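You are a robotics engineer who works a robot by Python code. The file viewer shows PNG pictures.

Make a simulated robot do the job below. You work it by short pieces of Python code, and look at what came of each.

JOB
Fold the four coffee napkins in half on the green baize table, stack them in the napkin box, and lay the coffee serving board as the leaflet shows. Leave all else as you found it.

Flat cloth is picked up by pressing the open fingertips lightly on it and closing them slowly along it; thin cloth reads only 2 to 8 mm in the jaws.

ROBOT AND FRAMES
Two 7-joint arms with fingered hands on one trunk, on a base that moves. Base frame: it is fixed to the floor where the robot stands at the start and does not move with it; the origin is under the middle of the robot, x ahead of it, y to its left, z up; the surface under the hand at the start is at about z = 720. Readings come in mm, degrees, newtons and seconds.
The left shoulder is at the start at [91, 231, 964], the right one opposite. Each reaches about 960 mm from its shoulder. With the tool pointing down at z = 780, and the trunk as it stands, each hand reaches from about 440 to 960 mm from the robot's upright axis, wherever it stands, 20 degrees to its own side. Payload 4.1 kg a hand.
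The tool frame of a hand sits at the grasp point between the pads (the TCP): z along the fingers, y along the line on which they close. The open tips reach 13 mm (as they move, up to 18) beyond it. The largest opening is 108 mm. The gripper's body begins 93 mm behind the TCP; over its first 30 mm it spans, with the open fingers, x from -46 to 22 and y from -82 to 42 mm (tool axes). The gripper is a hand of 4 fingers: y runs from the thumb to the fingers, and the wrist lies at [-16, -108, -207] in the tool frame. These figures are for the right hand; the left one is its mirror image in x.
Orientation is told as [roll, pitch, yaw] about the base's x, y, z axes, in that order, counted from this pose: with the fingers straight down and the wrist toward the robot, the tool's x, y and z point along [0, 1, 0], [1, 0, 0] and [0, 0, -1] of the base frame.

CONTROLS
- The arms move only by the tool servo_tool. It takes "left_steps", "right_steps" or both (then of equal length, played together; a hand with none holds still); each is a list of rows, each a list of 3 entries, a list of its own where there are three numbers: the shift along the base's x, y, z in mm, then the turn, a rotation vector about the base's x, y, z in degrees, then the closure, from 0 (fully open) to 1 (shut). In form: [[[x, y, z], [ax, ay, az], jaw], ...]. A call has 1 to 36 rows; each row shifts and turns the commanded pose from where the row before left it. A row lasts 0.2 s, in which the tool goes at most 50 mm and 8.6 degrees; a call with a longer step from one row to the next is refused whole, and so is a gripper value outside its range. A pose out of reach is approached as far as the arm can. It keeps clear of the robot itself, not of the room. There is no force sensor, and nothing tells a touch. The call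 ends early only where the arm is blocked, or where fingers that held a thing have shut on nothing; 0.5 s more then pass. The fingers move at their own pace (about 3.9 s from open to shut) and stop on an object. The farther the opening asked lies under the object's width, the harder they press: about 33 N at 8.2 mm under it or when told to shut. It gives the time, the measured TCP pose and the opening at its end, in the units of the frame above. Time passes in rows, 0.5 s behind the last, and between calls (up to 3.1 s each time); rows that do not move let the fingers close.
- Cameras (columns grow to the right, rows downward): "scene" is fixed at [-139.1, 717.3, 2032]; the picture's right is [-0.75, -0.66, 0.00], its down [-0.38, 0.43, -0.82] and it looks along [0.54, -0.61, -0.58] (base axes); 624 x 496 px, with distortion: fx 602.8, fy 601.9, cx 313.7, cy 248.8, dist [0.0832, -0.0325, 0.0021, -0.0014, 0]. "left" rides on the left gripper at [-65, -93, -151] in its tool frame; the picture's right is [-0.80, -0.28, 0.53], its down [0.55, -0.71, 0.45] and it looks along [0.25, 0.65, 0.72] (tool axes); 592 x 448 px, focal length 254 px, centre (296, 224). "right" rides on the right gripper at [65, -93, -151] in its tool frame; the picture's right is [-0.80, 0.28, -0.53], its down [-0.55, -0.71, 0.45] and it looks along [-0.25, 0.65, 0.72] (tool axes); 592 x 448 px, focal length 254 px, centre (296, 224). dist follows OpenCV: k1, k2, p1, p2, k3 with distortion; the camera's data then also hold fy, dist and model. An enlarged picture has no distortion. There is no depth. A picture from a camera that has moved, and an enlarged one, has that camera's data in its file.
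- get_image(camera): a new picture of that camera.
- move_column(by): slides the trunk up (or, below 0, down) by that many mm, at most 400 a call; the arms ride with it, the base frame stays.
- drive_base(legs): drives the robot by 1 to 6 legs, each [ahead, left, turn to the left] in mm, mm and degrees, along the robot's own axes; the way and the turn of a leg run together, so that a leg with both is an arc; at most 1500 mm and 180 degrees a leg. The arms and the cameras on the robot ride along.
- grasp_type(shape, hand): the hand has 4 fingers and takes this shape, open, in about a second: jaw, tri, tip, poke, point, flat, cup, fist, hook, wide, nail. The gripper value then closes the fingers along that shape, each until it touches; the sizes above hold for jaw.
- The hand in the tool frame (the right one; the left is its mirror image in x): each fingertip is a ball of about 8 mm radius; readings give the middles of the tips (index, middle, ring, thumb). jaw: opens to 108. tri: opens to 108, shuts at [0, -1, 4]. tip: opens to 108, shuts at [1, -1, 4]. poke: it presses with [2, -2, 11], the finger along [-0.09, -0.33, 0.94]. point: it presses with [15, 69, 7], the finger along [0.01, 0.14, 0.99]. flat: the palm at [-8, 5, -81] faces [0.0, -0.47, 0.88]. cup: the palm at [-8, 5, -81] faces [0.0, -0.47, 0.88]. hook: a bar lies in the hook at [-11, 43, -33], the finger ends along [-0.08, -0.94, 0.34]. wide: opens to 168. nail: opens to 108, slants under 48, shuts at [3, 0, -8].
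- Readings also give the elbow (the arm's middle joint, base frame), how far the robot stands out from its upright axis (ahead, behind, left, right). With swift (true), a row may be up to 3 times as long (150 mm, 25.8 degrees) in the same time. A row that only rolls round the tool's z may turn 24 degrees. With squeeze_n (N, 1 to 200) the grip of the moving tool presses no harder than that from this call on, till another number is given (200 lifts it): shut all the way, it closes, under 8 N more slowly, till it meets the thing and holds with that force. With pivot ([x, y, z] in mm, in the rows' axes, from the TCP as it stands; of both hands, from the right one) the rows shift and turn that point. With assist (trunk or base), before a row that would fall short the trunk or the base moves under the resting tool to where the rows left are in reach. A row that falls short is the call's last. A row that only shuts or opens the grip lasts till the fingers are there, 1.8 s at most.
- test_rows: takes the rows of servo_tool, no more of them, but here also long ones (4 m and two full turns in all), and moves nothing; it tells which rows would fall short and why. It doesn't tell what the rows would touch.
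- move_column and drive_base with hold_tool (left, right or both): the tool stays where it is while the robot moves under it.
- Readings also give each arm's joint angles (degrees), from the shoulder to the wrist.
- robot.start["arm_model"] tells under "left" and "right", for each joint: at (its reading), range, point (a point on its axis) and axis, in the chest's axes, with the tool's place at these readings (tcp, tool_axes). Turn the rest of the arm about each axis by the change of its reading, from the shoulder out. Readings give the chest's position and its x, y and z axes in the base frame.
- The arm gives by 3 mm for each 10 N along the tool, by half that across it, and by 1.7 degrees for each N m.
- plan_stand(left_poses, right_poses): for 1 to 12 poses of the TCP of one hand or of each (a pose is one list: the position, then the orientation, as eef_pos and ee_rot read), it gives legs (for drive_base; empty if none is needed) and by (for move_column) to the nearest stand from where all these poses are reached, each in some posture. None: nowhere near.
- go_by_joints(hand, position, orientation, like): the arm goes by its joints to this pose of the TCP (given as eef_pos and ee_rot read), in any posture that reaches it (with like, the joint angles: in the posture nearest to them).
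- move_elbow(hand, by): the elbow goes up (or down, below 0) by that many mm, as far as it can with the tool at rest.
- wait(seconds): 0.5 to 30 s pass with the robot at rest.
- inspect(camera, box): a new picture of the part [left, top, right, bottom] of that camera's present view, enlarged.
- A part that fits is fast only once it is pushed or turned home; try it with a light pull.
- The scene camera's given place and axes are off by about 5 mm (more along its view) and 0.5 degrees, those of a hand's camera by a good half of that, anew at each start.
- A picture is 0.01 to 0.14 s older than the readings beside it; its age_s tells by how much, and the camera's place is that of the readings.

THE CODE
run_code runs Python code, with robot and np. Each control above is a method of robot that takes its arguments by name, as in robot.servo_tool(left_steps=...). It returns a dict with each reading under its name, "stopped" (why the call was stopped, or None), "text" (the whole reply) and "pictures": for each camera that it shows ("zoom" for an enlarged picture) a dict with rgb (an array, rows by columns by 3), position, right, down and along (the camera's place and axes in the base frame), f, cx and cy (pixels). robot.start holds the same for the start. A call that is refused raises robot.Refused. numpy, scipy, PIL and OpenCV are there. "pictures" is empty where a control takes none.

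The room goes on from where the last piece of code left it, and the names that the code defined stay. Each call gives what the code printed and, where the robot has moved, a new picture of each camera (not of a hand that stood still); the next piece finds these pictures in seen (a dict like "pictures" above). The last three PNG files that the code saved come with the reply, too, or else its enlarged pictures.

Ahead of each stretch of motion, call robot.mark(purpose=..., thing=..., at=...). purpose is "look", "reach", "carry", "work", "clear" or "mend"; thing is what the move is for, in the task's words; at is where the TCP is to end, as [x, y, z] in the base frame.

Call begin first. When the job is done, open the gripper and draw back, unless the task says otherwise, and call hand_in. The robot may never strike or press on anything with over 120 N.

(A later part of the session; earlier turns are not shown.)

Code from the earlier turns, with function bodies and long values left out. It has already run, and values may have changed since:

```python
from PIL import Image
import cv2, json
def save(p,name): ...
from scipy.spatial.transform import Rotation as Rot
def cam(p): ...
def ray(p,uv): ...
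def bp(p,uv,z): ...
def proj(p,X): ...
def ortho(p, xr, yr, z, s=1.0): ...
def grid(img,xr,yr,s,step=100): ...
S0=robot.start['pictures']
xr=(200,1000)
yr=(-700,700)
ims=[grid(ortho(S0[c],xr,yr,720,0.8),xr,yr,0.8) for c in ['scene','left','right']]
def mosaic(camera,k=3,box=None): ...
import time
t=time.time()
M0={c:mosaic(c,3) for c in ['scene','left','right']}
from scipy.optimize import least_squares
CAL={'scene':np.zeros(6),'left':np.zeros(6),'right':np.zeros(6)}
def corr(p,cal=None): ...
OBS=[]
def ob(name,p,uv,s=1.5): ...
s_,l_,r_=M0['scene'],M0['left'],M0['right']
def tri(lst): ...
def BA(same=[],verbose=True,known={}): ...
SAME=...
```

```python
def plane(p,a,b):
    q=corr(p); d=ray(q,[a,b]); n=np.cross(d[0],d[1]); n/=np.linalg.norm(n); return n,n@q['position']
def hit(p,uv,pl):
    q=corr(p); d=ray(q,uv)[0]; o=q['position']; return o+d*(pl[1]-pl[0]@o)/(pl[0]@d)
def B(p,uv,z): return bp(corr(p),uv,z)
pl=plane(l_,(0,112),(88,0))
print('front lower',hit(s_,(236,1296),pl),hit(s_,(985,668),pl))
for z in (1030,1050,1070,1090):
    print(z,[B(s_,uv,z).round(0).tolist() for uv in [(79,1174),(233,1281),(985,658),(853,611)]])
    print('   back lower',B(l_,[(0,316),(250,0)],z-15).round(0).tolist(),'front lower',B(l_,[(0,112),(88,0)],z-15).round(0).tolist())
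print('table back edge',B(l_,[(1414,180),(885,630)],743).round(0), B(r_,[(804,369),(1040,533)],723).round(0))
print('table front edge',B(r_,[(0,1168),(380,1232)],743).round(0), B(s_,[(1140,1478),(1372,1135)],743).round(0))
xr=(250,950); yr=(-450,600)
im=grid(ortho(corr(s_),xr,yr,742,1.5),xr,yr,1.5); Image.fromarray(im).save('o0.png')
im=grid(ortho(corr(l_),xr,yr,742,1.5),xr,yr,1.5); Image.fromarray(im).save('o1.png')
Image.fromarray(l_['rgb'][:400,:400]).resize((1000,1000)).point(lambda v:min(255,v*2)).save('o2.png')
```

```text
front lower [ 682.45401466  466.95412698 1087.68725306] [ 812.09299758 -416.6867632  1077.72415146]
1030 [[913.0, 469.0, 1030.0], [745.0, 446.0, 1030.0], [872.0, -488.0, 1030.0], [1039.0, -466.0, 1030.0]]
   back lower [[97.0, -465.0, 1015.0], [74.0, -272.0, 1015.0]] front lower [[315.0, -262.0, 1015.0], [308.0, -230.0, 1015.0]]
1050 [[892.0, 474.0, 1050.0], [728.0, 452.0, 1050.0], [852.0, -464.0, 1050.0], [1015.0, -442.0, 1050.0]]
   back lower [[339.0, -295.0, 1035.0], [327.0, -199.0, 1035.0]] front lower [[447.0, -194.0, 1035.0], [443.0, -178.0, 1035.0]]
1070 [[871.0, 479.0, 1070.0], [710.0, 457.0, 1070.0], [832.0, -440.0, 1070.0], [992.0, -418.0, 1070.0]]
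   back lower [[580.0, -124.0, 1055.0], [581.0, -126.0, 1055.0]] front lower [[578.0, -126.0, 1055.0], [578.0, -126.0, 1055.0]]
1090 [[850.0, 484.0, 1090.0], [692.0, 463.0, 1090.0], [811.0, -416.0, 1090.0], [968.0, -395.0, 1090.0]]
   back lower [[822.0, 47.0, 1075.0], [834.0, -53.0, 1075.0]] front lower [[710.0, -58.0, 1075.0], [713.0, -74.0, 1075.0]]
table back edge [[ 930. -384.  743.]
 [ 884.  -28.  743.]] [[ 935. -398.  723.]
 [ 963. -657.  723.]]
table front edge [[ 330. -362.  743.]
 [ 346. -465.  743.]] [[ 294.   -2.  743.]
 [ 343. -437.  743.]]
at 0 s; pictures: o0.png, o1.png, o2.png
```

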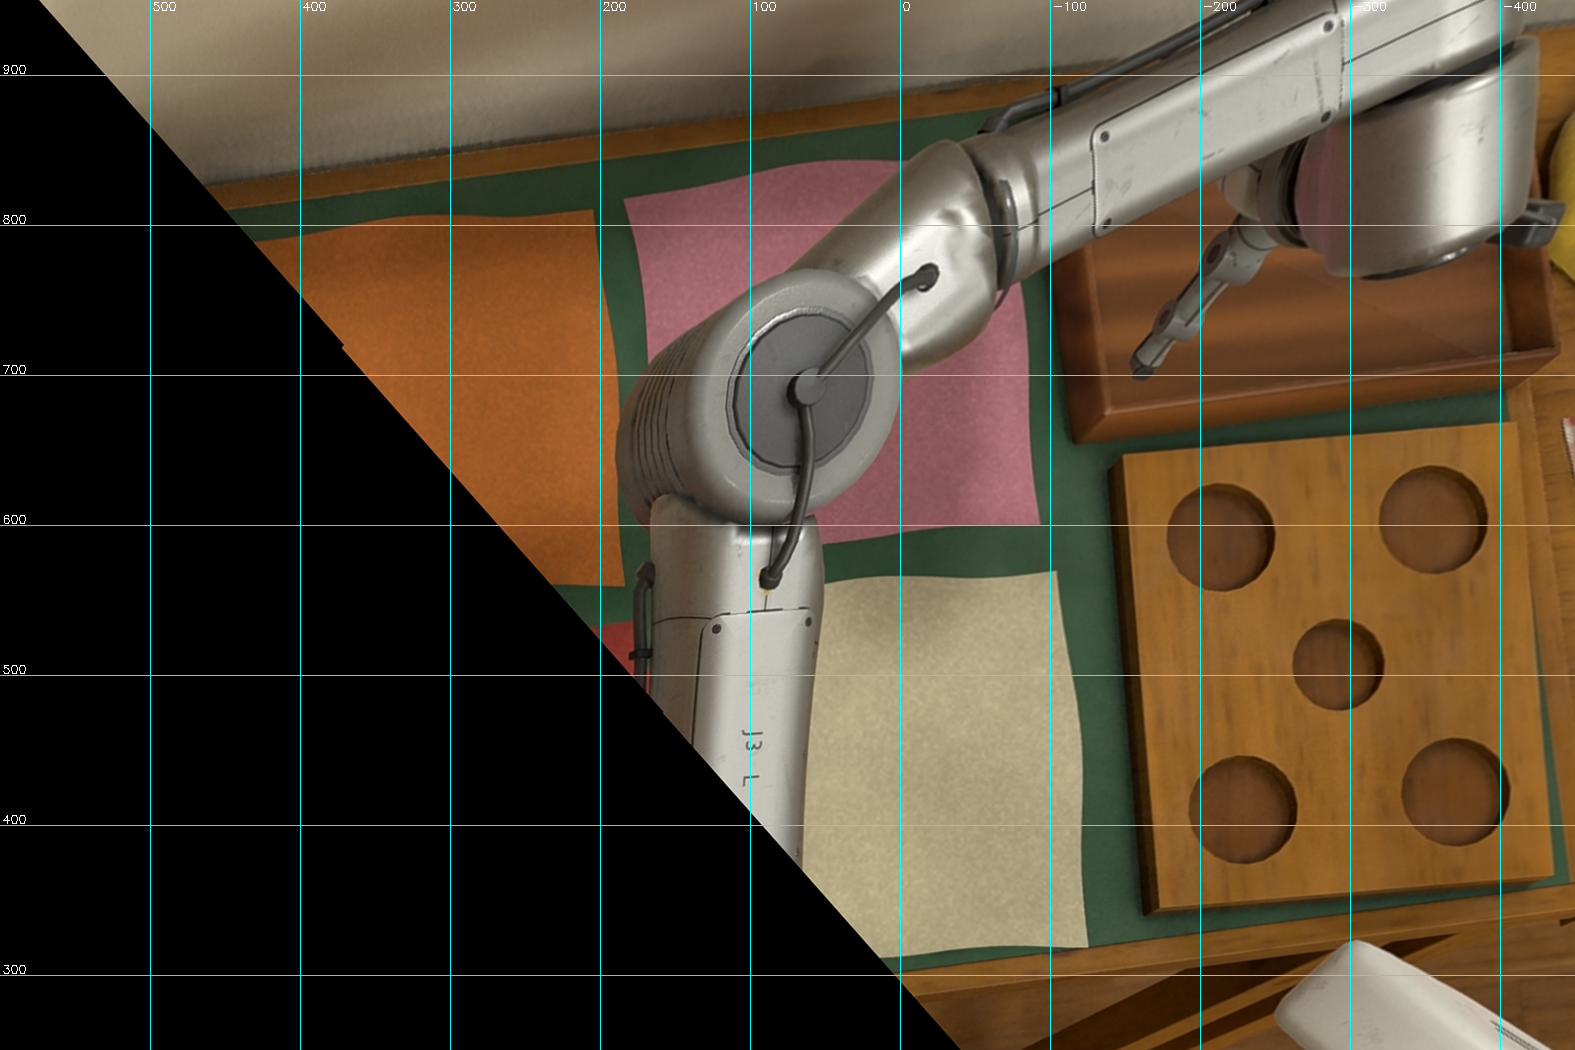

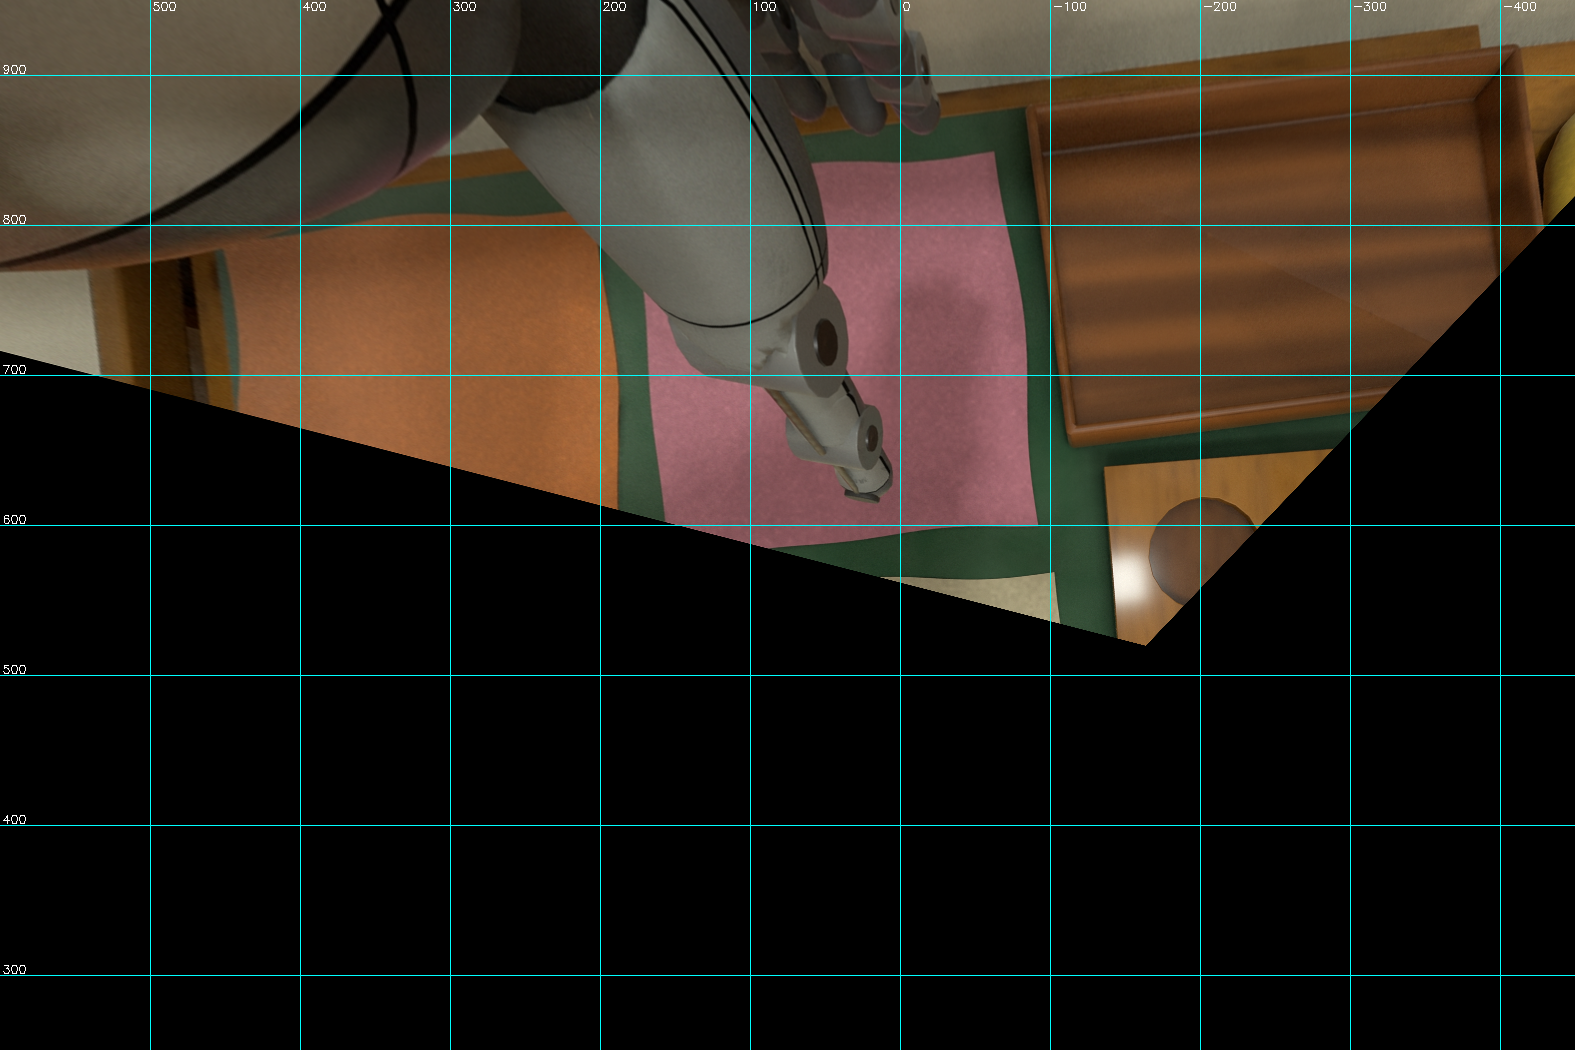

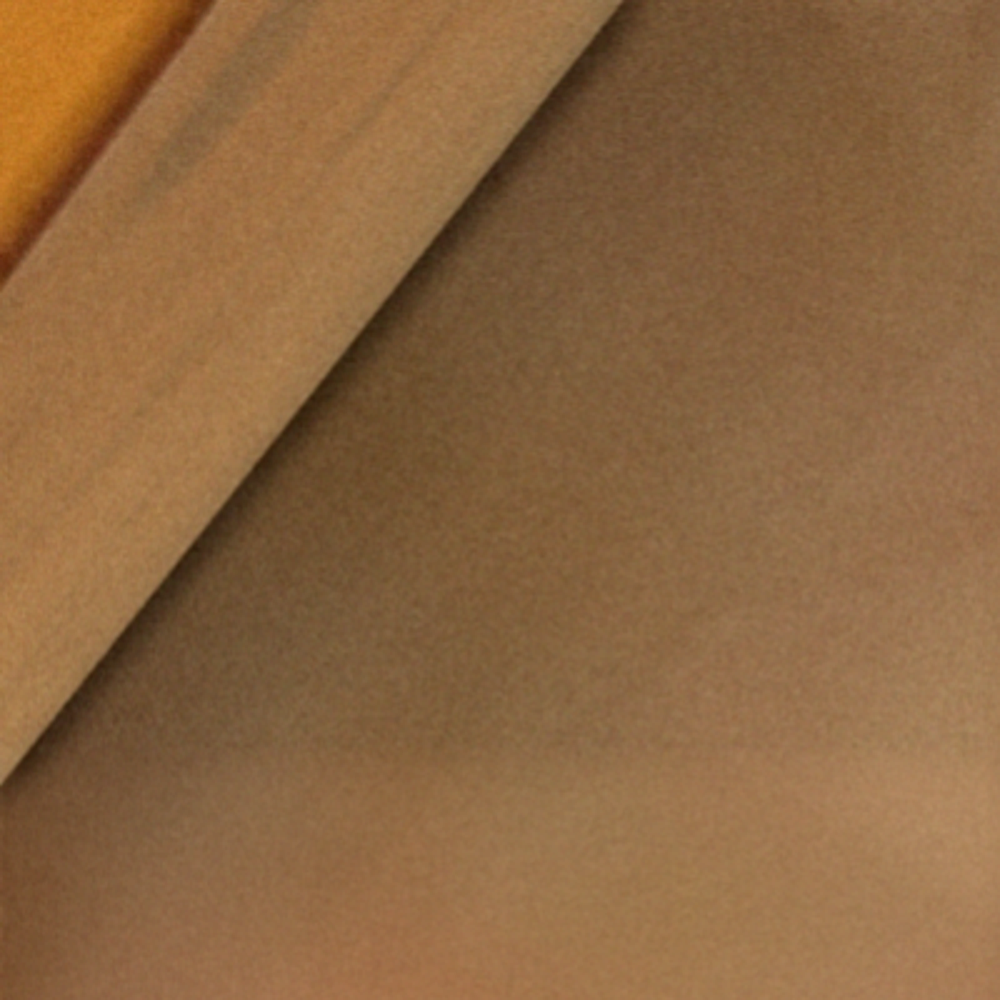

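```python
r=robot.inspect(camera='right',box=[245,130,345,210]); save(r['pictures']['zoom'],'o0.png')
r=robot.inspect(camera='scene',box=[310,220,430,320]); save(r['pictures']['zoom'],'o1.png')
r=robot.inspect(camera='scene',box=[500,400,624,496]); save(r['pictures']['zoom'],'o2.png')
for z in (400,600,800,900,1000): print(z,B(s_,[(1790,1318),(1700,1478),(1858,1345)],z).round(0).tolist())
for nm,x,y in [('pinkfar',815,55),('pinknear',600,35),('creamfar',540,15),('creamnear',330,0),('orangefar',775,325),('rednear',300,300),('box',830,-240)]:
    for pit in (0,-30):
        r=robot.plan_stand(left_poses=[[x,y+97,750,0,pit,0]],right_poses=[[x,y-97,750,0,pit,0]])
        print(nm,pit,r['text'])
```

```text
400 [[-3.0, -813.0, 400.0], [-7.0, -563.0, 400.0], [-70.0, -826.0, 400.0]]
600 [[-19.0, -625.0, 600.0], [-24.0, -406.0, 600.0], [-78.0, -637.0, 600.0]]
800 [[-36.0, -437.0, 800.0], [-40.0, -249.0, 800.0], [-87.0, -447.0, 800.0]]
900 [[-45.0, -344.0, 900.0], [-48.0, -170.0, 900.0], [-91.0, -353.0, 900.0]]
1000 [[-53.0, -250.0, 1000.0], [-56.0, -92.0, 1000.0], [-95.0, -258.0, 1000.0]]
pinkfar 0 legs: [[75.0, 75.0, 0.0]]
by: 0.0
pinkfar -30 legs: [[0.0, 75.0, 0.0]]
by: 0.0
pinknear 0 legs: []
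by: 0.0
pinknear -30 legs: []
by: 0.0
creamfar 0 legs: []
by: 0.0
creamfar -30 legs: []
by: 0.0
creamnear 0 legs: [[-75.0, 0.0, 0.0]]
by: 0.0
creamnear -30 legs: []
by: 200.0
orangefar 0 legs: [[225.0, 0.0, 0.0]]
by: 100.0
orangefar -30 legs: [[75.0, 75.0, 0.0]]
by: 0.0
rednear 0 legs: []
by: 100.0
rednear -30 legs: [[0.0, 75.0, 0.0]]
by: 200.0
box 0 legs: [[150.0, -75.0, 0.0]]
by: 100.0
box -30 legs: [[75.0, -75.0, 0.0]]
by: 0.0
at 0 s; pictures: scene, o0.png, o1.png, o2.png
```

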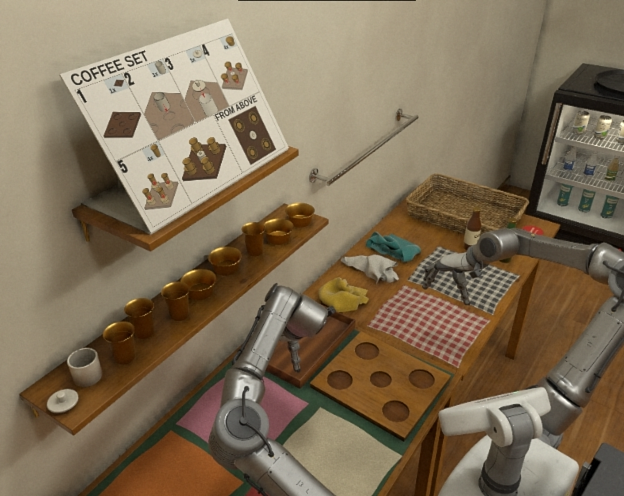

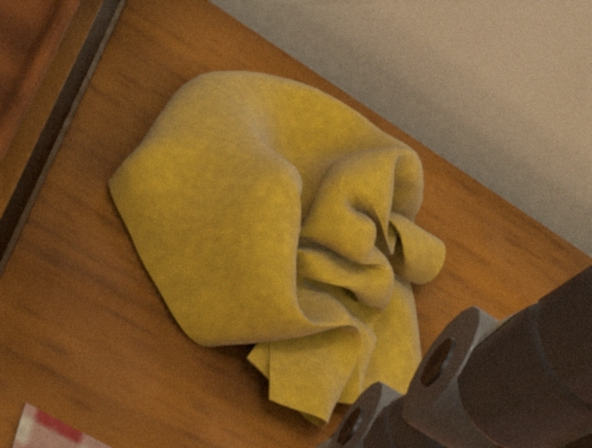

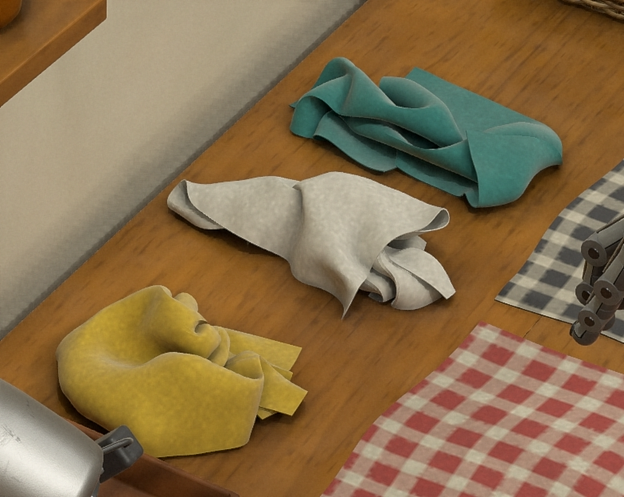

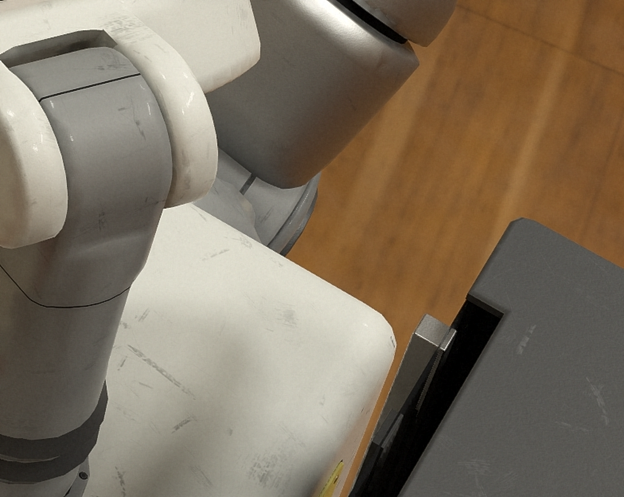

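```python
AM=robot.start['arm_model']
R0=np.array([[0,1,0],[1,0,0],[0,0,-1]],float).T
def Rof(rpy): return Rot.from_euler('xyz',rpy,degrees=True).as_matrix()@R0
def rod(a,t):
    K=np.array([[0,-a[2],a[1]],[a[2],0,-a[0]],[-a[1],a[0],0]]); return np.eye(3)+np.sin(t)*K+(1-np.cos(t))*K@K
AMa={h:dict(at=np.array(AM[h]['at']),pt=np.array(AM[h]['point']),ax=np.array(AM[h]['axis'])/np.linalg.norm(AM[h]['axis'],axis=1,keepdims=True),rg=np.array(AM[h]['range']),tcp=np.array(AM[h]['tcp']),ta=np.array(AM[h]['tool_axes']).T) for h in AM}
def fk(h,q):
    m=AMa[h]; R=np.eye(3); t=np.zeros(3); P=[];A=[]
    for i in range(7):
        P.append(R@m['pt'][i]+t); A.append(R@m['ax'][i])
        Ri=rod(m['ax'][i],np.radians(q[i]-m['at'][i])); ti=m['pt'][i]-Ri@m['pt'][i]
        t=R@ti+t; R=R@Ri
    return R@m['tcp']+t,R@m['ta'],np.array(P),np.array(A)
def ik(h,p,R,q0,it=80,center=0.03):
    m=AMa[h]; q=np.array(q0,float); lo,hi=m['rg'].T; mid=(lo+hi)/2; half=(hi-lo)/2
    for k in range(it):
        tp,tR,P,A=fk(h,q)
        e=np.r_[p-tp,200*Rot.from_matrix(R@tR.T).as_rotvec()]
        J=np.r_[np.cross(A,tp-P).T,200*A.T]*np.pi/180
        Jp=J.T@np.linalg.inv(J@J.T+0.02*np.eye(6))
        g=-((q-mid)/half)**7*60*center*5
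        dq=Jp@e+((np.eye(7)-Jp@J)@g if k<it-8 else 0)
        dq*=min(1,15/max(1e-9,abs(dq).max())); q=np.clip(q+dq,lo,hi)
    tp,tR,P,A=fk(h,q)
    err=np.linalg.norm(np.r_[p-tp,200*Rot.from_matrix(R@tR.T).as_rotvec()])
    return q,err,np.minimum(q-lo,hi-q).min(),P
def chest(bx,by,hd,cz): return np.array([bx+4,by,cz]),Rot.from_euler('z',hd,degrees=True).as_matrix()
def reach(h,p,rpy,st,q0=None,it=50):
    c,Rc=chest(*st)
    q0=robot.start[h+'_joint angles'] if q0 is None else q0
    q,e,m,P=ik(h,Rc.T@(np.array(p,float)-c),Rc.T@Rof(rpy),q0,it)
    return q,e,m,P@Rc.T+c
qn={'left':[60,70,-60,90,-70,60,-130],'right':[60,70,-60,90,-70,60,130]}
for h in ('left','right'):
    print(h,fk(h,robot.start[h+'_joint angles'])[2].round(0).tolist())
for cz in (937,1040,1140,1240):
  for pit in (0,-20,-40):
    out=[]
    for x in (300,350,440,550,650,750,820,860):
        q,e,m,P=reach('left',[x,97,750],[0,pit,0],(0,0,0,cz))
        out.append(f'{x}:{"%3d"%m if e<2 else "  X"}')
    print(cz,pit,*out)
```

```text
left [[67.0, 167.0, 0.0], [88.0, 233.0, 27.0], [194.0, 254.0, 66.0], [446.0, 272.0, 159.0], [514.0, 189.0, 184.0], [553.0, -41.0, 177.0], [587.0, -41.0, 134.0]]
right [[67.0, -164.0, 1.0], [76.0, -237.0, 3.0], [47.0, -308.0, 88.0], [8.0, -488.0, 285.0], [110.0, -531.0, 278.0], [337.0, -512.0, 228.0], [371.0, -513.0, 184.0]]
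937 0 300:  X 350:  X 440:  6 550: 25 650: 44 750: 50 820: 36 860: 25
937 -20 300:  X 350:  X 440:  X 550: 11 650: 23 750: 26 820: 32 860: 37
937 -40 300:  X 350:  X 440:  X 550:  7 650:  2 750:  0 820:  0 860:  1
1040 0 300:  X 350:  X 440:  8 550: 26 650: 39 750: 48 820: 40 860: 26
1040 -20 300:  X 350:  X 440:  2 550: 10 650: 11 750: 15 820: 21 860: 28
1040 -40 300:  X 350:  X 440:  4 550:  6 650:  1 750:  X 820:  X 860:  X
1140 0 300:  1 350:  4 440: 14 550: 22 650: 30 750: 42 820: 40 860: 20
1140 -20 300:  1 350:  7 440: 11 550:  2 650:  2 750:  6 820: 13 860: 20
1140 -40 300:  X 350:  X 440:  X 550:  1 650:  0 750:  X 820:  X 860:  X
1240 0 300: 10 350:  6 440:  6 550: 12 650: 22 750: 39 820: 22 860:  X
1240 -20 300:  0 350:  3 440:  5 550:  0 650:  X 750:  0 820:  8 860: 22
1240 -40 300:  X 350:  X 440:  X 550:  X 650:  X 750:  X 820:  X 860:  X
at 0 s; pictures: none, as the robot has not moved
```

```python
ST=dict(robot.start)
def pose(h,r=None):
    r=ST if r is None else r
    return np.array(r[h+'_eef_pos'],float),Rof(r[h+'_ee_rot'])
def long_rows(h,wps,start=None):
    p,R=pose(h) if start is None else start; rows=[]
    for w in wps:
        P=np.array(w[0],float); Q=Rof(w[1]); rows.append([(P-p).tolist(),np.degrees(Rot.from_matrix(Q@R.T).as_rotvec()).tolist(),w[2] if len(w)>2 else 0]); p,R=P,Q
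    return rows
for yl,yr_ in [(7,7),(-8,22),(-23,37)]:
    L=[([760,150,850],[0,0,yl]),([793,150,752],[0,0,yl]),([700,140,860],[0,0,yl]),([600,128,760],[0,0,yl])]
    Rr=[([700,-100,880],[0,0,yr_]),([817,-42,752],[0,0,yr_]),([724,-52,860],[0,0,yr_]),([624,-64,760],[0,0,yr_])]
    print(yl,robot.test_rows(left_steps=long_rows('left',L),right_steps=long_rows('right',Rr))['text'])
for pit in (0,-20,-40,20):
    for x in (350,550,750):
        print(pit,x,reach('left',[x,97,750],[0,pit,0],(0,0,0,1040))[0].round(0),reach('right',[x,-97,750],[0,pit,0],(0,0,0,1040))[0].round(0))
```

```text
7 right hand would fall short: row 1, 2, 3, 4 (row 1: joint 2, 7 at its end (1 is at the shoulder); short by 355.0 mm and 5.0 degrees; another posture of the arm reaches the last pose; with assist the robot looks for a place from which the rows are in reach)
left fingertips at the last pose, as now bent (base frame): [[661.0, 127.0, 757.0], [659.0, 146.0, 757.0], [657.0, 164.0, 761.0], [538.0, 128.0, 759.0]]
right fingertips at the last pose, as now bent (base frame): [[682.0, -47.0, 757.0], [686.0, -65.0, 757.0], [688.0, -83.0, 761.0], [563.0, -77.0, 759.0]]
-8 right hand would fall short: row 1, 2, 3, 4 (row 1: joint 2, 7 at its end (1 is at the shoulder); short by 287.0 mm and 13.0 degrees; another posture of the arm reaches the last pose; with assist the robot looks for a place from which the rows are in reach)
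left fingertips at the last pose, as now bent (base frame): [[658.0, 112.0, 757.0], [662.0, 130.0, 757.0], [664.0, 148.0, 761.0], [540.0, 144.0, 759.0]]
right fingertips at the last pose, as now bent (base frame): [[676.0, -32.0, 757.0], [684.0, -49.0, 757.0], [691.0, -66.0, 761.0], [569.0, -92.0, 759.0]]
-23 right hand would fall short: row 1, 2, 3, 4 (row 1: joint 2, 7 at its end (1 is at the shoulder); short by 177.0 mm and 13.0 degrees; another posture of the arm reaches the last pose; with assist the robot looks for a place from which the rows are in reach)
left fingertips at the last pose, as now bent (base frame): [[652.0, 97.0, 757.0], [660.0, 114.0, 757.0], [667.0, 131.0, 761.0], [546.0, 159.0, 759.0]]
right fingertips at the last pose, as now bent (base frame): [[666.0, -19.0, 757.0], [678.0, -34.0, 757.0], [689.0, -48.0, 761.0], [578.0, -105.0, 759.0]]
0 350 [ 105.   29. -110.  144. -132.   88.  -32.] [-66. 147.  43. 144.  20. -86. 146.]
0 550 [  88.   50.  -92.  117. -130.   71.  -83.] [-66. 147.  49. 131.  31. -56. 132.]
0 750 [  87.   41.  -91.   74. -115.   53. -115.] [-66. 147.  49. 101.  44. -35. 117.]
-20 350 [ 120.  -14. -127.  144. -130.   99.   16.] [ -66.  147.   30.  144.   -7. -115.  153.]
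-20 550 [  96.   42. -108.  129. -154.   84.  -55.] [-66. 147.  40. 138.   5. -81. 152.]
-20 750 [  90.   42.  -98.   91. -148.   56.  -81.] [-66. 147.  43. 107.  10. -53. 147.]
-40 350 [ 108.  -23. -136.  139. -118.  115.   30.] [ -66.  147.   33.  144.  -28. -115.  140.]
-40 550 [ 113.    5. -140.  127. -153.  101.   -7.] [ -66.  147.   31.  142.  -10. -115.  167.]
-40 750 [ 106.   22. -135.   97. -164.   71.  -30.] [-66. 147.  37. 113.  -6. -84. 162.]
20 350 [  88.   48.  -92.  137. -114.   78.  -69.] [-66. 147.  53. 144.  49. -60. 130.]
20 550 [  84.   50.  -87.  102. -105.   69. -107.] [-66. 147.  57. 122.  70. -45. 102.]
20 750 [  83.   33.  -83.   51.  -94.   67. -144.] [-63. 147.  14.  91.  14.   9. 172.]
at 0 s; pictures: scene
```

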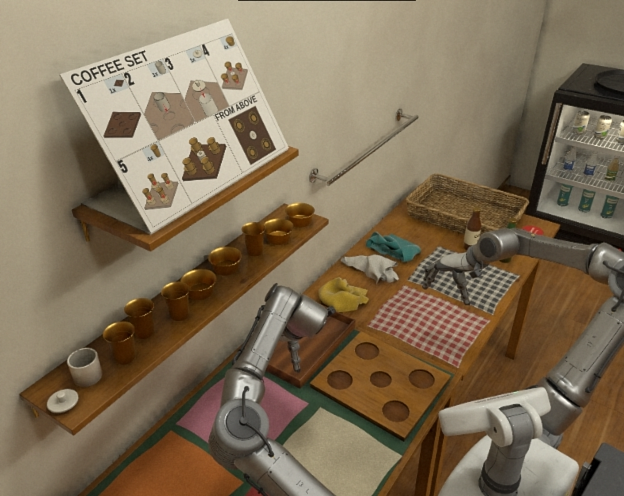

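```python
nw=np.array([1,0.135,0]); dw=nw@np.array([842,486,0]); wall=(nw/np.linalg.norm(nw),dw/np.linalg.norm(nw))
a=hit(s_,(227,632),wall); print('upper shelf back-left',a.round(0),B(s_,[(454,737),(895,449)],a[2]).round(0), 'lower shelf', hit(s_,(79,1174),wall).round(0),hit(s_,(853,611),wall).round(0))
print('leaflet top',[B(s_,[(194,231),(688,62)],z).round(0).tolist() for z in (1600,1650)])
ZS=1097
for nm,uv,h,w in [('lid',(203,1193),8,90),('pot',(258,1069),62,87),('t1',(363,994),85,93),('t2',(422,922),85,87),('t3',(529,872),85,84),('b1',(596,841),42,106),('b2',(676,770),42,100),('t4',(760,688),85,71),('b3',(834,682),42,93),('b4',(900,631),42,88)]:
    P=B(s_,uv,ZS+h); d=(P-corr(s_)['position'])@corr(s_)['along']; print(nm,P.round(0),round(w*d/s_['f'],1))
rng=np.random.default_rng(0)
def sols(h,p,rpy,st,n=30):
    out=[]
    for i in range(n):
        q0=rng.uniform(*AMa[h]['rg'].T)
        q,e,m,P=reach(h,p,rpy,st,q0,120)
        if e<1 and not any(abs(q-o[0]).max()<25 for o in out): out.append((q,m,P))
    return sorted(out,key=lambda o:-o[1])
for p in ([817,-97,750],[600,-97,750],[400,-97,750]):
    print(p)
    for q,m,P in sols('right',p,[0,0,0],(0,0,0,1000)): print('  ',q.round(0),round(m),P[3].round(0))
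```

```text
upper shelf back-left [ 870.  279. 1417.] [[ 661.  253. 1417.]
 [ 727. -203. 1417.]] lower shelf [ 842.  486. 1098.] [ 960. -386. 1097.]
leaflet top [[[1066.0, 142.0, 1600.0], [1135.0, -378.0, 1600.0]], [[927.0, 208.0, 1650.0], [988.0, -251.0, 1650.0]]]
lid [ 758.  442. 1105.] 59.3
pot [ 775.  378. 1159.] 58.1
t1 [ 761.  300. 1182.] 63.5
t2 [ 793.  229. 1182.] 62.3
t3 [ 781.  143. 1182.] 62.3
b1 [ 819.   55. 1139.] 84.4
b2 [ 843.  -52. 1139.] 84.0
t4 [ 832. -142. 1182.] 60.6
b3 [ 838. -236. 1139.] 83.8
b4 [ 853. -340. 1139.] 82.7
[817, -97, 750]
   [ 79.  37. -80.  78.  53. -62.  69.] 53 [ 458. -345.  985.]
   [  87.   36.  -87.   56. -106.   52. -133.] 39 [ 465. -325. 1035.]
   [ 57.   8. -20.  69.  11. -85.  31.] 30 [ 420. -222.  816.]
[600, -97, 750]
   [ 103.   49. -106.  109. -120.   58.  -85.] 35 [ 425. -379. 1145.]
   [ 72.  52. -81. 127.  40. -82.  96.] 17 [ 410. -444.  980.]
   [  32.   -5.  -17.  116.  -11. -112.   21.] 3 [ 295. -173.  690.]
[400, -97, 750]
   [ 104.   44. -102.  143. -127.   82.  -52.] 1 [ 438. -342. 1149.]
at 0 s; pictures: none, as the robot has not moved
```

```python
def preview(h,q1,st,n=8,q0=None):
    c,Rc=chest(*st); q0=np.array(ST[h+'_joint angles']) if q0 is None else q0
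    for s in np.linspace(0,1,n+1):
        tp,tR,P,A=fk(h,q0+(q1-q0)*s)
        print('  ',(Rc@tp+c).round(0),'z',(Rc@tR[:,2]).round(2),'wrist',(Rc@P[5]+c).round(0),'elb',(Rc@P[3]+c).round(0))
for q0 in ([79,37,-80,78,53,-62,69],[87,36,-87,56,-106,52,-133]):
    q,e,m,P=reach('right',[640,-260,900],[0,0,15],(0,0,0,937),q0,100); print(q.round(0),e,m)
    preview('right',q,(0,0,0,937))
    for cz in (937,1040):
      for st in ((0,0,0),(-150,0,0)):
        print(cz,st,[ (x,int(reach('right',[x,-70,750],[0,0,10],st+(cz,),q,60)[2]),int(reach('right',[x,-70,750],[0,-30,10],st+(cz,),q,60)[2])) for x in (330,440,540,620,820)])
```

```text
[ 87.  79. -69. 119.  80. -66.  50.] 3.736545560685493e-13 24.744223345589305
   [ 451. -497.  958.] z [ 0.01 -0.   -1.  ] wrist [ 341. -512. 1165.] elb [  12. -488. 1222.]
   [ 513. -470.  997.] z [ 0.3   0.16 -0.94] wrist [ 349. -526. 1155.] elb [  15. -528. 1182.]
   [ 564. -462. 1039.] z [ 0.53  0.26 -0.81] wrist [ 367. -533. 1143.] elb [  31. -560. 1142.]
   [ 608. -466. 1063.] z [ 0.66  0.28 -0.69] wrist [ 393. -530. 1129.] elb [  59. -583. 1106.]
   [ 648. -465. 1059.] z [ 0.7   0.27 -0.66] wrist [ 426. -515. 1117.] elb [  99. -597. 1076.]
   [ 679. -442. 1030.] z [ 0.65  0.25 -0.72] wrist [ 463. -484. 1108.] elb [ 146. -599. 1054.]
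   [ 694. -394.  985.] z [ 0.5   0.22 -0.84] wrist [ 497. -437. 1103.] elb [ 197. -591. 1044.]
   [ 682. -327.  938.] z [ 0.26  0.16 -0.95] wrist [ 525. -376. 1104.] elb [ 248. -572. 1045.]
   [ 640. -260.  900.] z [-0.  0. -1.] wrist [ 540. -304. 1107.] elb [ 297. -542. 1056.]
937 (0, 0, 0) [(330, 0, 0), (440, 0, 0), (540, 5, 1), (620, 20, 13), (820, 54, 51)]
937 (-150, 0, 0) [(330, 0, 0), (440, 14, 8), (540, 33, 25), (620, 50, 40), (820, 29, 41)]
1040 (0, 0, 0) [(330, 0, 0), (440, 0, 2), (540, 10, 11), (620, 24, 22), (820, 55, 58)]
1040 (-150, 0, 0) [(330, 1, 5), (440, 19, 18), (540, 38, 34), (620, 55, 49), (820, 31, 18)]
[  93.   79.  -75.   96.  -88.   63. -154.] 2.6748650116801023e-13 17.879568045456523
   [ 451. -497.  958.] z [ 0.01 -0.   -1.  ] wrist [ 341. -512. 1165.] elb [  12. -488. 1222.]
   [ 457. -529.  937.] z [ 0.16 -0.35 -0.92] wrist [ 345. -531. 1143.] elb [  13. -529. 1181.]
   [ 491. -543.  925.] z [ 0.5  -0.48 -0.72] wrist [ 362. -538. 1120.] elb [  30. -561. 1140.]
   [ 541. -525.  922.] z [ 0.84 -0.29 -0.45] wrist [ 388. -531. 1099.] elb [  60. -584. 1103.]
   [ 588. -473.  924.] z [ 0.95  0.16 -0.27] wrist [ 422. -510. 1084.] elb [ 101. -597. 1074.]
   [ 616. -402.  922.] z [ 0.73  0.61 -0.29] wrist [ 458. -475. 1078.] elb [ 150. -598. 1055.]
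   [ 625. -333.  912.] z [ 0.32  0.78 -0.53] wrist [ 492. -428. 1080.] elb [ 203. -588. 1049.]
   [ 627. -285.  900.] z [ 0.    0.53 -0.85] wrist [ 521. -370. 1091.] elb [ 255. -566. 1055.]
   [ 640. -260.  900.] z [-0.  0. -1.] wrist [ 540. -304. 1107.] elb [ 301. -532. 1074.]
937 (0, 0, 0) [(330, 0, 0), (440, 7, 0), (540, 24, 4), (620, 39, 5), (820, 23, 13)]
937 (-150, 0, 0) [(330, 14, 0), (440, 34, 5), (540, 51, 6), (620, 35, 9), (820, 0, 15)]
1040 (0, 0, 0) [(330, 0, 0), (440, 8, 2), (540, 25, 0), (620, 38, 0), (820, 26, 0)]
1040 (-150, 0, 0) [(330, 15, 5), (440, 35, 0), (540, 46, 0), (620, 41, 0), (820, 0, 0)]
at 0 s; pictures: none, as the robot has not moved
```

```python
def joints(h,r):
    c=np.array(r['chest position']); Rc=np.array(r['chest axes']).T
    tp,tR,P,A=fk(h,r[h+'_joint angles'])
    return Rc@tp+c,Rc@tR,P@Rc.T+c,A@Rc.T
im=s_['rgb'].copy(); q=corr(s_)
def circ(im,q,X,rad,col):
    uv=proj(q,X)[0]; d=(X-q['position'])@q['along']; cv2.circle(im,tuple(int(v) for v in uv),max(2,int(rad*q['f']/d)),col,1)
for h in ('left','right'):
    tp,tR,P,A=joints(h,ST)
    W=P[5]; F=P[4]+A[4]*((W-P[4])@A[4])
    print(h,tp.round(1),W.round(0),F.round(0),np.linalg.norm(W-F),A[5].round(2),(F-W)@A[5])
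    circ(im,q,W,55,(255,0,0)); circ(im,q,F,45,(0,255,0)); circ(im,q,P[3],70,(0,0,255)); circ(im,q,P[4],50,(0,255,255)); circ(im,q,P[6],45,(255,255,0))
    p,R=pose(h)
    for t in ST[h+'_fingertips']: circ(im,q,p+R@np.array(t),8,(255,0,255))
    circ(im,q,M0[h]['position'],15,(255,255,255))
Image.fromarray(im[780:1480,600:1100]).resize((1000,1400)).save('o0.png')
Image.fromarray(im[620:1000,1220:1872]).resize((1304,760)).save('o1.png')
```

```text
left [666.  -59.9 906.1] [ 557.  -43. 1113.] [ 605.  -18. 1149.] 65.20371168115535 [0.73 0.39 0.56] 65.20393761285688
right [ 449.9 -498.4  956.1] [ 341. -515. 1163.] [ 325. -577. 1150.] 65.19678948189255 [0.25 0.95 0.19] -65.19682636449895
at 0 s; pictures: o0.png, o1.png
```

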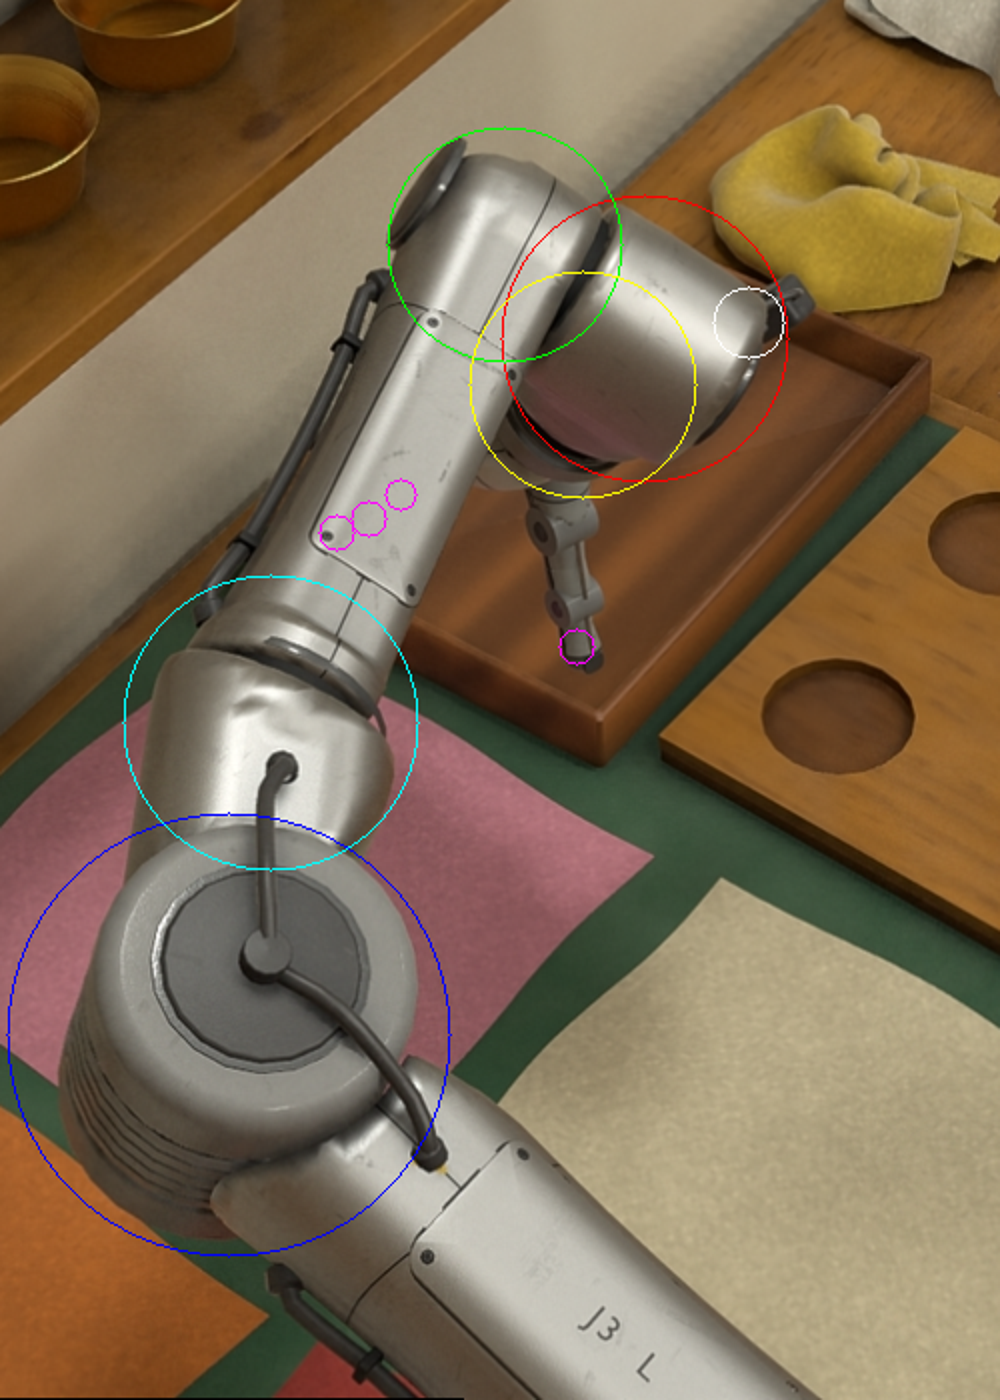

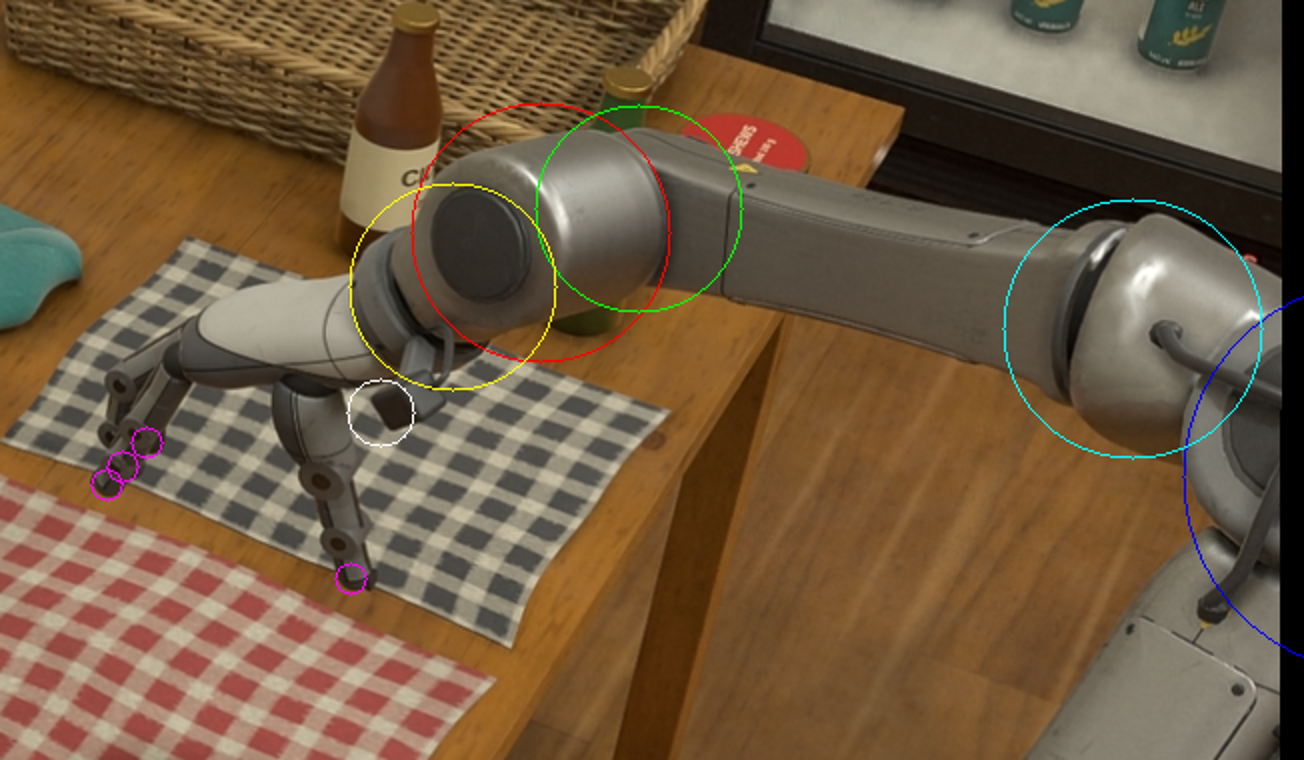

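```python
NW=np.array([0.991,0.134,0]); TW=np.array([-0.134,0.991,0])
BOXES={'shelf':([739,-512,1081],[950,370,1098]),'upper':([688,-300,1397],[950,163,1418]),'wall':([899,-3000,0],[1200,3000,3000]),'table':([290,-512,690],[880,420,741])}
def spheres(P,A):
    W=P[5]; F=P[4]+A[4]*((W-P[4])@A[4])
    S=[(W,52),(F,45),(P[6],42),(P[3],70),(P[4],52)]+[(F+(P[4]-F)*s,42) for s in (.25,.5,.75)]+[(P[2]+(P[3]-P[2])*s,58) for s in (.3,.6)]
    return S
def clear(S,boxes=None):
    best=(1e9,None)
    for nm,(lo,hi) in (boxes or BOXES).items():
        for i,(c,r) in enumerate(S):
            w=np.array([c@NW,c@TW,c[2]]); d=np.linalg.norm(np.maximum(0,np.maximum(np.array(lo)-w,w-np.array(hi))))-r
            if d<best[0]: best=(round(d),nm,i)
    return best
def chk(h,wps,st,q0,show=True):
    c,Rc=chest(*st); out=[]; q=q0
    for p,rpy in wps:
        q,e,m,P=reach(h,p,rpy,st,q,50)
        tp,tR,P,A=fk(h,q); cl=clear(spheres(P@Rc.T+c,A@Rc.T))
        out.append((int(m) if e<2 else -1,cl[0]))
    return out
qA=[87,41,-91,74,-115,53,-115]; qB=[79,50,-80,100,55,-65,69]
def wp(y,sg,yaw): return [([x,y+sg*97+0.12*(x-700),z],[0,0,yaw]) for x,z in [(700-sg*12,752),(650-sg*12,865),(715-sg*12,825),(755-sg*12,752),(435-sg*12,752),(435-sg*12,865),(545-sg*12,752)]]
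for st in [(-80,-30,7,937),(-120,-30,7,937),(-120,-30,7,1040),(-150,-30,7,937),(-120,0,0,937)]:
    print(st)
    print('  LA',chk('left',wp(45,1,7),st,qA)); print('  LB',chk('left',wp(45,1,7),st,qB)); print('  RB',chk('right',wp(45,-1,7),st,qB))
```

```text
(-80, -30, 7, 937)
  LA [(46, 93), (47, 108), (38, 50), (32, 67), (21, 132), (25, 245), (41, 132)]
  LB [(45, 132), (39, 130), (45, 88), (52, 100), (1, 132), (2, 245), (21, 132)]
  RB [(47, 132), (40, 132), (46, 90), (53, 102), (-1, 132), (0, 245), (19, 132)]
(-120, -30, 7, 937)
  LA [(37, 99), (40, 112), (29, 57), (19, 78), (28, 132), (32, 245), (50, 132)]
  LB [(48, 132), (40, 130), (47, 88), (48, 100), (8, 132), (9, 245), (29, 132)]
  RB [(50, 132), (42, 132), (48, 90), (55, 102), (5, 132), (7, 245), (26, 132)]
(-120, -30, 7, 1040)
  LA [(40, 96), (48, 108), (34, 53), (18, 79), (29, 132), (28, 245), (43, 132)]
  LB [(53, 132), (43, 130), (51, 88), (44, 100), (13, 132), (8, 245), (33, 132)]
  RB [(56, 132), (45, 132), (52, 90), (50, 102), (10, 132), (5, 245), (30, 132)]
(-150, -30, 7, 937)
  LA [(28, 106), (35, 116), (20, 65), (-1, 114), (34, 132), (37, 245), (52, 132)]
  LB [(51, 132), (41, 130), (49, 88), (30, 100), (14, 132), (15, 245), (35, 132)]
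  RB [(53, 132), (43, 132), (50, 90), (40, 102), (11, 132), (12, 245), (32, 132)]
(-120, 0, 0, 937)
  LA [(45, 93), (47, 108), (37, 51), (31, 68), (24, 132), (28, 245), (44, 132)]
  LB [(46, 132), (38, 130), (45, 88), (52, 100), (4, 132), (5, 245), (24, 132)]
  RB [(53, 132), (43, 132), (50, 90), (44, 102), (9, 132), (10, 245), (31, 132)]
at 0 s; pictures: none, as the robot has not moved
```

```python
from scipy.interpolate import PchipInterpolator
CMD={h:[*pose(h),0.0] for h in ('left','right')}
TIPS=[]
def upd(r,resync=()):
    global ST
    ST=dict(ST); ST.update({k:v for k,v in r.items() if k!='pictures'})
    for h in resync: CMD[h][0],CMD[h][1]=pose(h)
    for h in ('left','right'): TIPS.append((h,ST[h+'_shape'],CMD[h][2],ST[h+'_finger_gap'],ST[h+'_fingertips']))
def status(hs=('left','right')):
    for h in hs:
        p,R=pose(h)
        print(h,p,ST[h+'_ee_rot'],'d',(p-CMD[h][0]).round(1),np.degrees(Rot.from_matrix(R@CMD[h][1].T).as_rotvec()).round(1),'gap',ST[h+'_finger_gap'],'tips',ST[h+'_fingertips'],'q',np.round(ST[h+'_joint angles']).astype(int).tolist())
    print('t',ST['clock'],'base',ST['robot x, y, heading'],'chest',ST['chest position'],'stopped',ST.get('stopped'))
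def asR(o): return o if (isinstance(o,np.ndarray) and o.shape==(3,3)) else Rof(o)
def plan(v=35,w=7,ease=True,n=None,**W):
    W={h:x for h,x in W.items() if x}
    K=len(next(iter(W.values()))); D={}
    for h,wps in W.items():
        p,R,j=CMD[h]; Rs=R; L=[np.r_[p,0,0,0,j]]; seg=[]
        for wp_ in wps:
            P=p if wp_[0] is None else np.array(wp_[0],float); Q=R if len(wp_)<2 or wp_[1] is None else asR(wp_[1]); J=j if len(wp_)<3 or wp_[2] is None else wp_[2]
            vv=wp_[3] if len(wp_)>3 else v
            seg.append(max(np.linalg.norm(P-p)/vv,np.degrees(Rot.from_matrix(Q@R.T).magnitude())/w,abs(J-j)/0.05,1e-3))
            L.append(np.r_[P,np.degrees(Rot.from_matrix(Q@Rs.T).as_rotvec()),J]); p,R,j=P,Q,J
        D[h]=(np.array(L),np.array(seg),Rs)
    T=np.r_[0,np.cumsum(np.max([D[h][1] for h in D],axis=0))]
    N=n or int(np.ceil(T[-1]+(1.5 if ease else 0)))
    while True:
        sp=np.ones(N)
        if ease and N>3: sp[0]=0.5; sp[-1]=0.35; sp[-2]=0.75
        ts=np.r_[0,np.cumsum(sp)]/sp.sum()*T[-1]; out={}; ok=True
        for h,(L,seg,Rs) in D.items():
            Y=PchipInterpolator(T,L)(ts); Rr=Rot.from_rotvec(np.radians(Y[:,3:6]))
            dr=np.degrees((Rr[1:]*Rr[:-1].inv()).as_rotvec()); dp=np.diff(Y[:,:3],axis=0)
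            if np.linalg.norm(dp,axis=1).max()>49 or np.linalg.norm(dr,axis=1).max()>8.4: ok=False
            out[h]=[[dp[i].round(3).tolist(),dr[i].round(3).tolist(),float(np.clip(Y[i+1,6],0,1))] for i in range(N)]
        if ok: return out
        N+=1
def run(rows,**kw):
    N=len(next(iter(rows.values()))); k=int(np.ceil(N/36)); cuts=np.linspace(0,N,k+1).astype(int)
    for a,b in zip(cuts[:-1],cuts[1:]):
        r=robot.servo_tool(**{h+'_steps':x[a:b] for h,x in rows.items()},**kw)
        for h,x in rows.items():
            for dp,dr,j in x[a:b]:
                CMD[h][0]=CMD[h][0]+dp; CMD[h][1]=Rot.from_rotvec(np.radians(dr)).as_matrix()@CMD[h][1]; CMD[h][2]=j
        upd(r)
        if r['stopped']:
            print('STOPPED',r['text']); upd(r,rows.keys()); raise RuntimeError('stopped: '+str(r['stopped']))
    return r
def test(rows):
    N=len(next(iter(rows.values())))
    t=robot.test_rows(**{h+'_steps':x[:36] for h,x in rows.items()})['text']; print(N,'rows:',t.split('\n')[0] if 'short' not in t else t); return 'would fall short' not in t
def go(v=35,w=7,ease=True,n=None,kw={},**W): return run(plan(v,w,ease,n,**W),**kw)
def drive(legs,**kw):
    r=robot.drive_base(legs=legs,**kw); upd(r,('left','right')); 
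    if r['stopped']: print(r['text'])
    return r
def snap(c,k=2,box=None):
    m=mosaic(c,k,box) if k>1 else dict(robot.get_image(camera=c)['pictures'][c]); m['cam']=c; return m
robot.mark(purpose='reach',thing='pink coffee napkin',at=[698,140,752])
r=drive([[-125,10,0]]); print(r['text'])
go(left=[([690,140,835],[0,0,7],0.55)])
status()
```

```text
clock: 1.9
left_eef_pos: [541.2, -51.9, 903.5]
left_ee_rot: [0.1, 0.1, -0.1]
left_finger_gap: 107.4
left_shape: jaw
left_fingertips: [[-9.4, 61.7, 4.3], [10.4, 61.8, 3.9], [27.9, 62.5, 0.4], [6.4, -60.9, 2.6]]
left_joint angles: [106.3, 33.2, -73.9, 76.3, -105.3, 82.5, -113.1]
left_elbow: [322.0, 280.0, 1096.0]
right_eef_pos: [324.6, -490.2, 953.1]
right_ee_rot: [0.2, 0.1, -0.1]
right_finger_gap: 107.8
right_shape: jaw
right_fingertips: [[9.0, 60.3, 3.9], [-9.1, 62.7, 4.5], [-28.1, 61.8, 0.5], [-6.4, -61.6, 2.6]]
right_joint angles: [25.4, 142.6, -41.4, 108.9, -32.9, 37.7, 161.8]
right_elbow: [-116.0, -480.0, 1222.0]
trunk travel left (down, up): [-444.0, 496.0]
robot x, y, heading: [-126.0, 10.6, -0.1]
stands out: [750.0, 290.0, 340.0, 630.0]
chest position: [-124.7, 8.6, 937.3]
chest axes: [[1.0, -0.0013, -0.0037], [0.0013, 1.0, 0.0019], [0.0037, -0.0019, 1.0]]
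left [688.1 140.2 836.6] [0.1, 0.1, 7.1] d [-1.9  0.2  1.6] [0.1 0.1 0.1] gap 48.3 tips [[-7.7, 32.0, 5.1], [9.6, 31.8, 4.0], [27.1, 32.6, 0.1], [3.8, -31.9, 2.7]] q [94, 42, -76, 58, -107, 69, -134]
right [ 324.3 -490.1  953.5] [0.2, 0.1, -0.1] d [-0.3  0.1  0.4] [0. 0. 0.] gap 107.8 tips [[9.0, 60.3, 3.9], [-9.1, 62.7, 4.5], [-28.1, 61.8, 0.5], [-6.4, -61.6, 2.6]] q [26, 142, -42, 109, -33, 38, 162]
t 5.5 base [-125.9, 10.5, -0.1] chest [-124.7, 9.2, 937.3] stopped None
at 6 s; pictures: scene, right, left
```

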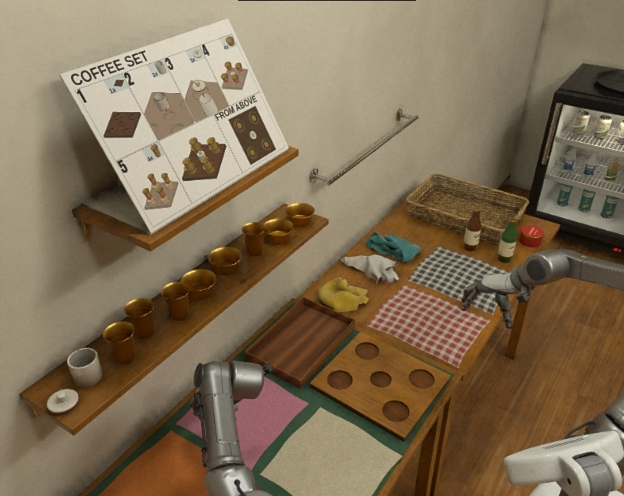

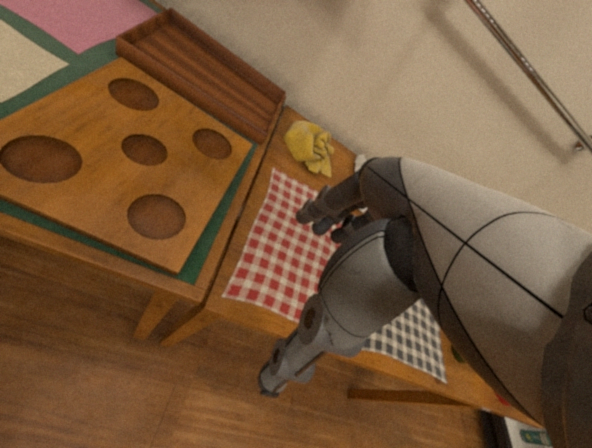

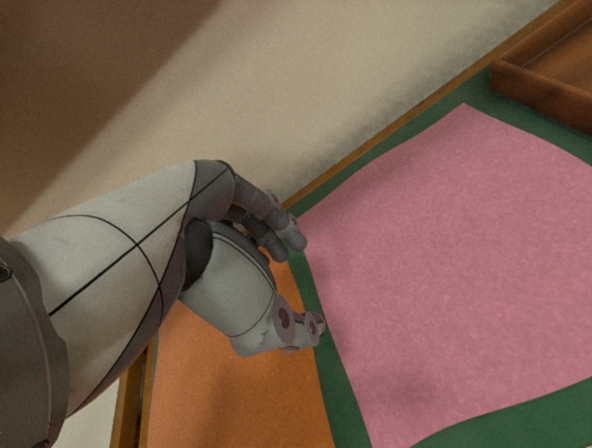

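```python
s1=snap('scene',3,[60,280,480,496]); l1=snap('left',3); r1=snap('right',3,[0,0,460,400])
save(s1,'o0.png'); save(l1,'o1.png'); save(r1,'o2.png')
```

```text
at 6 s; pictures: o0.png, o1.png, o2.png
```

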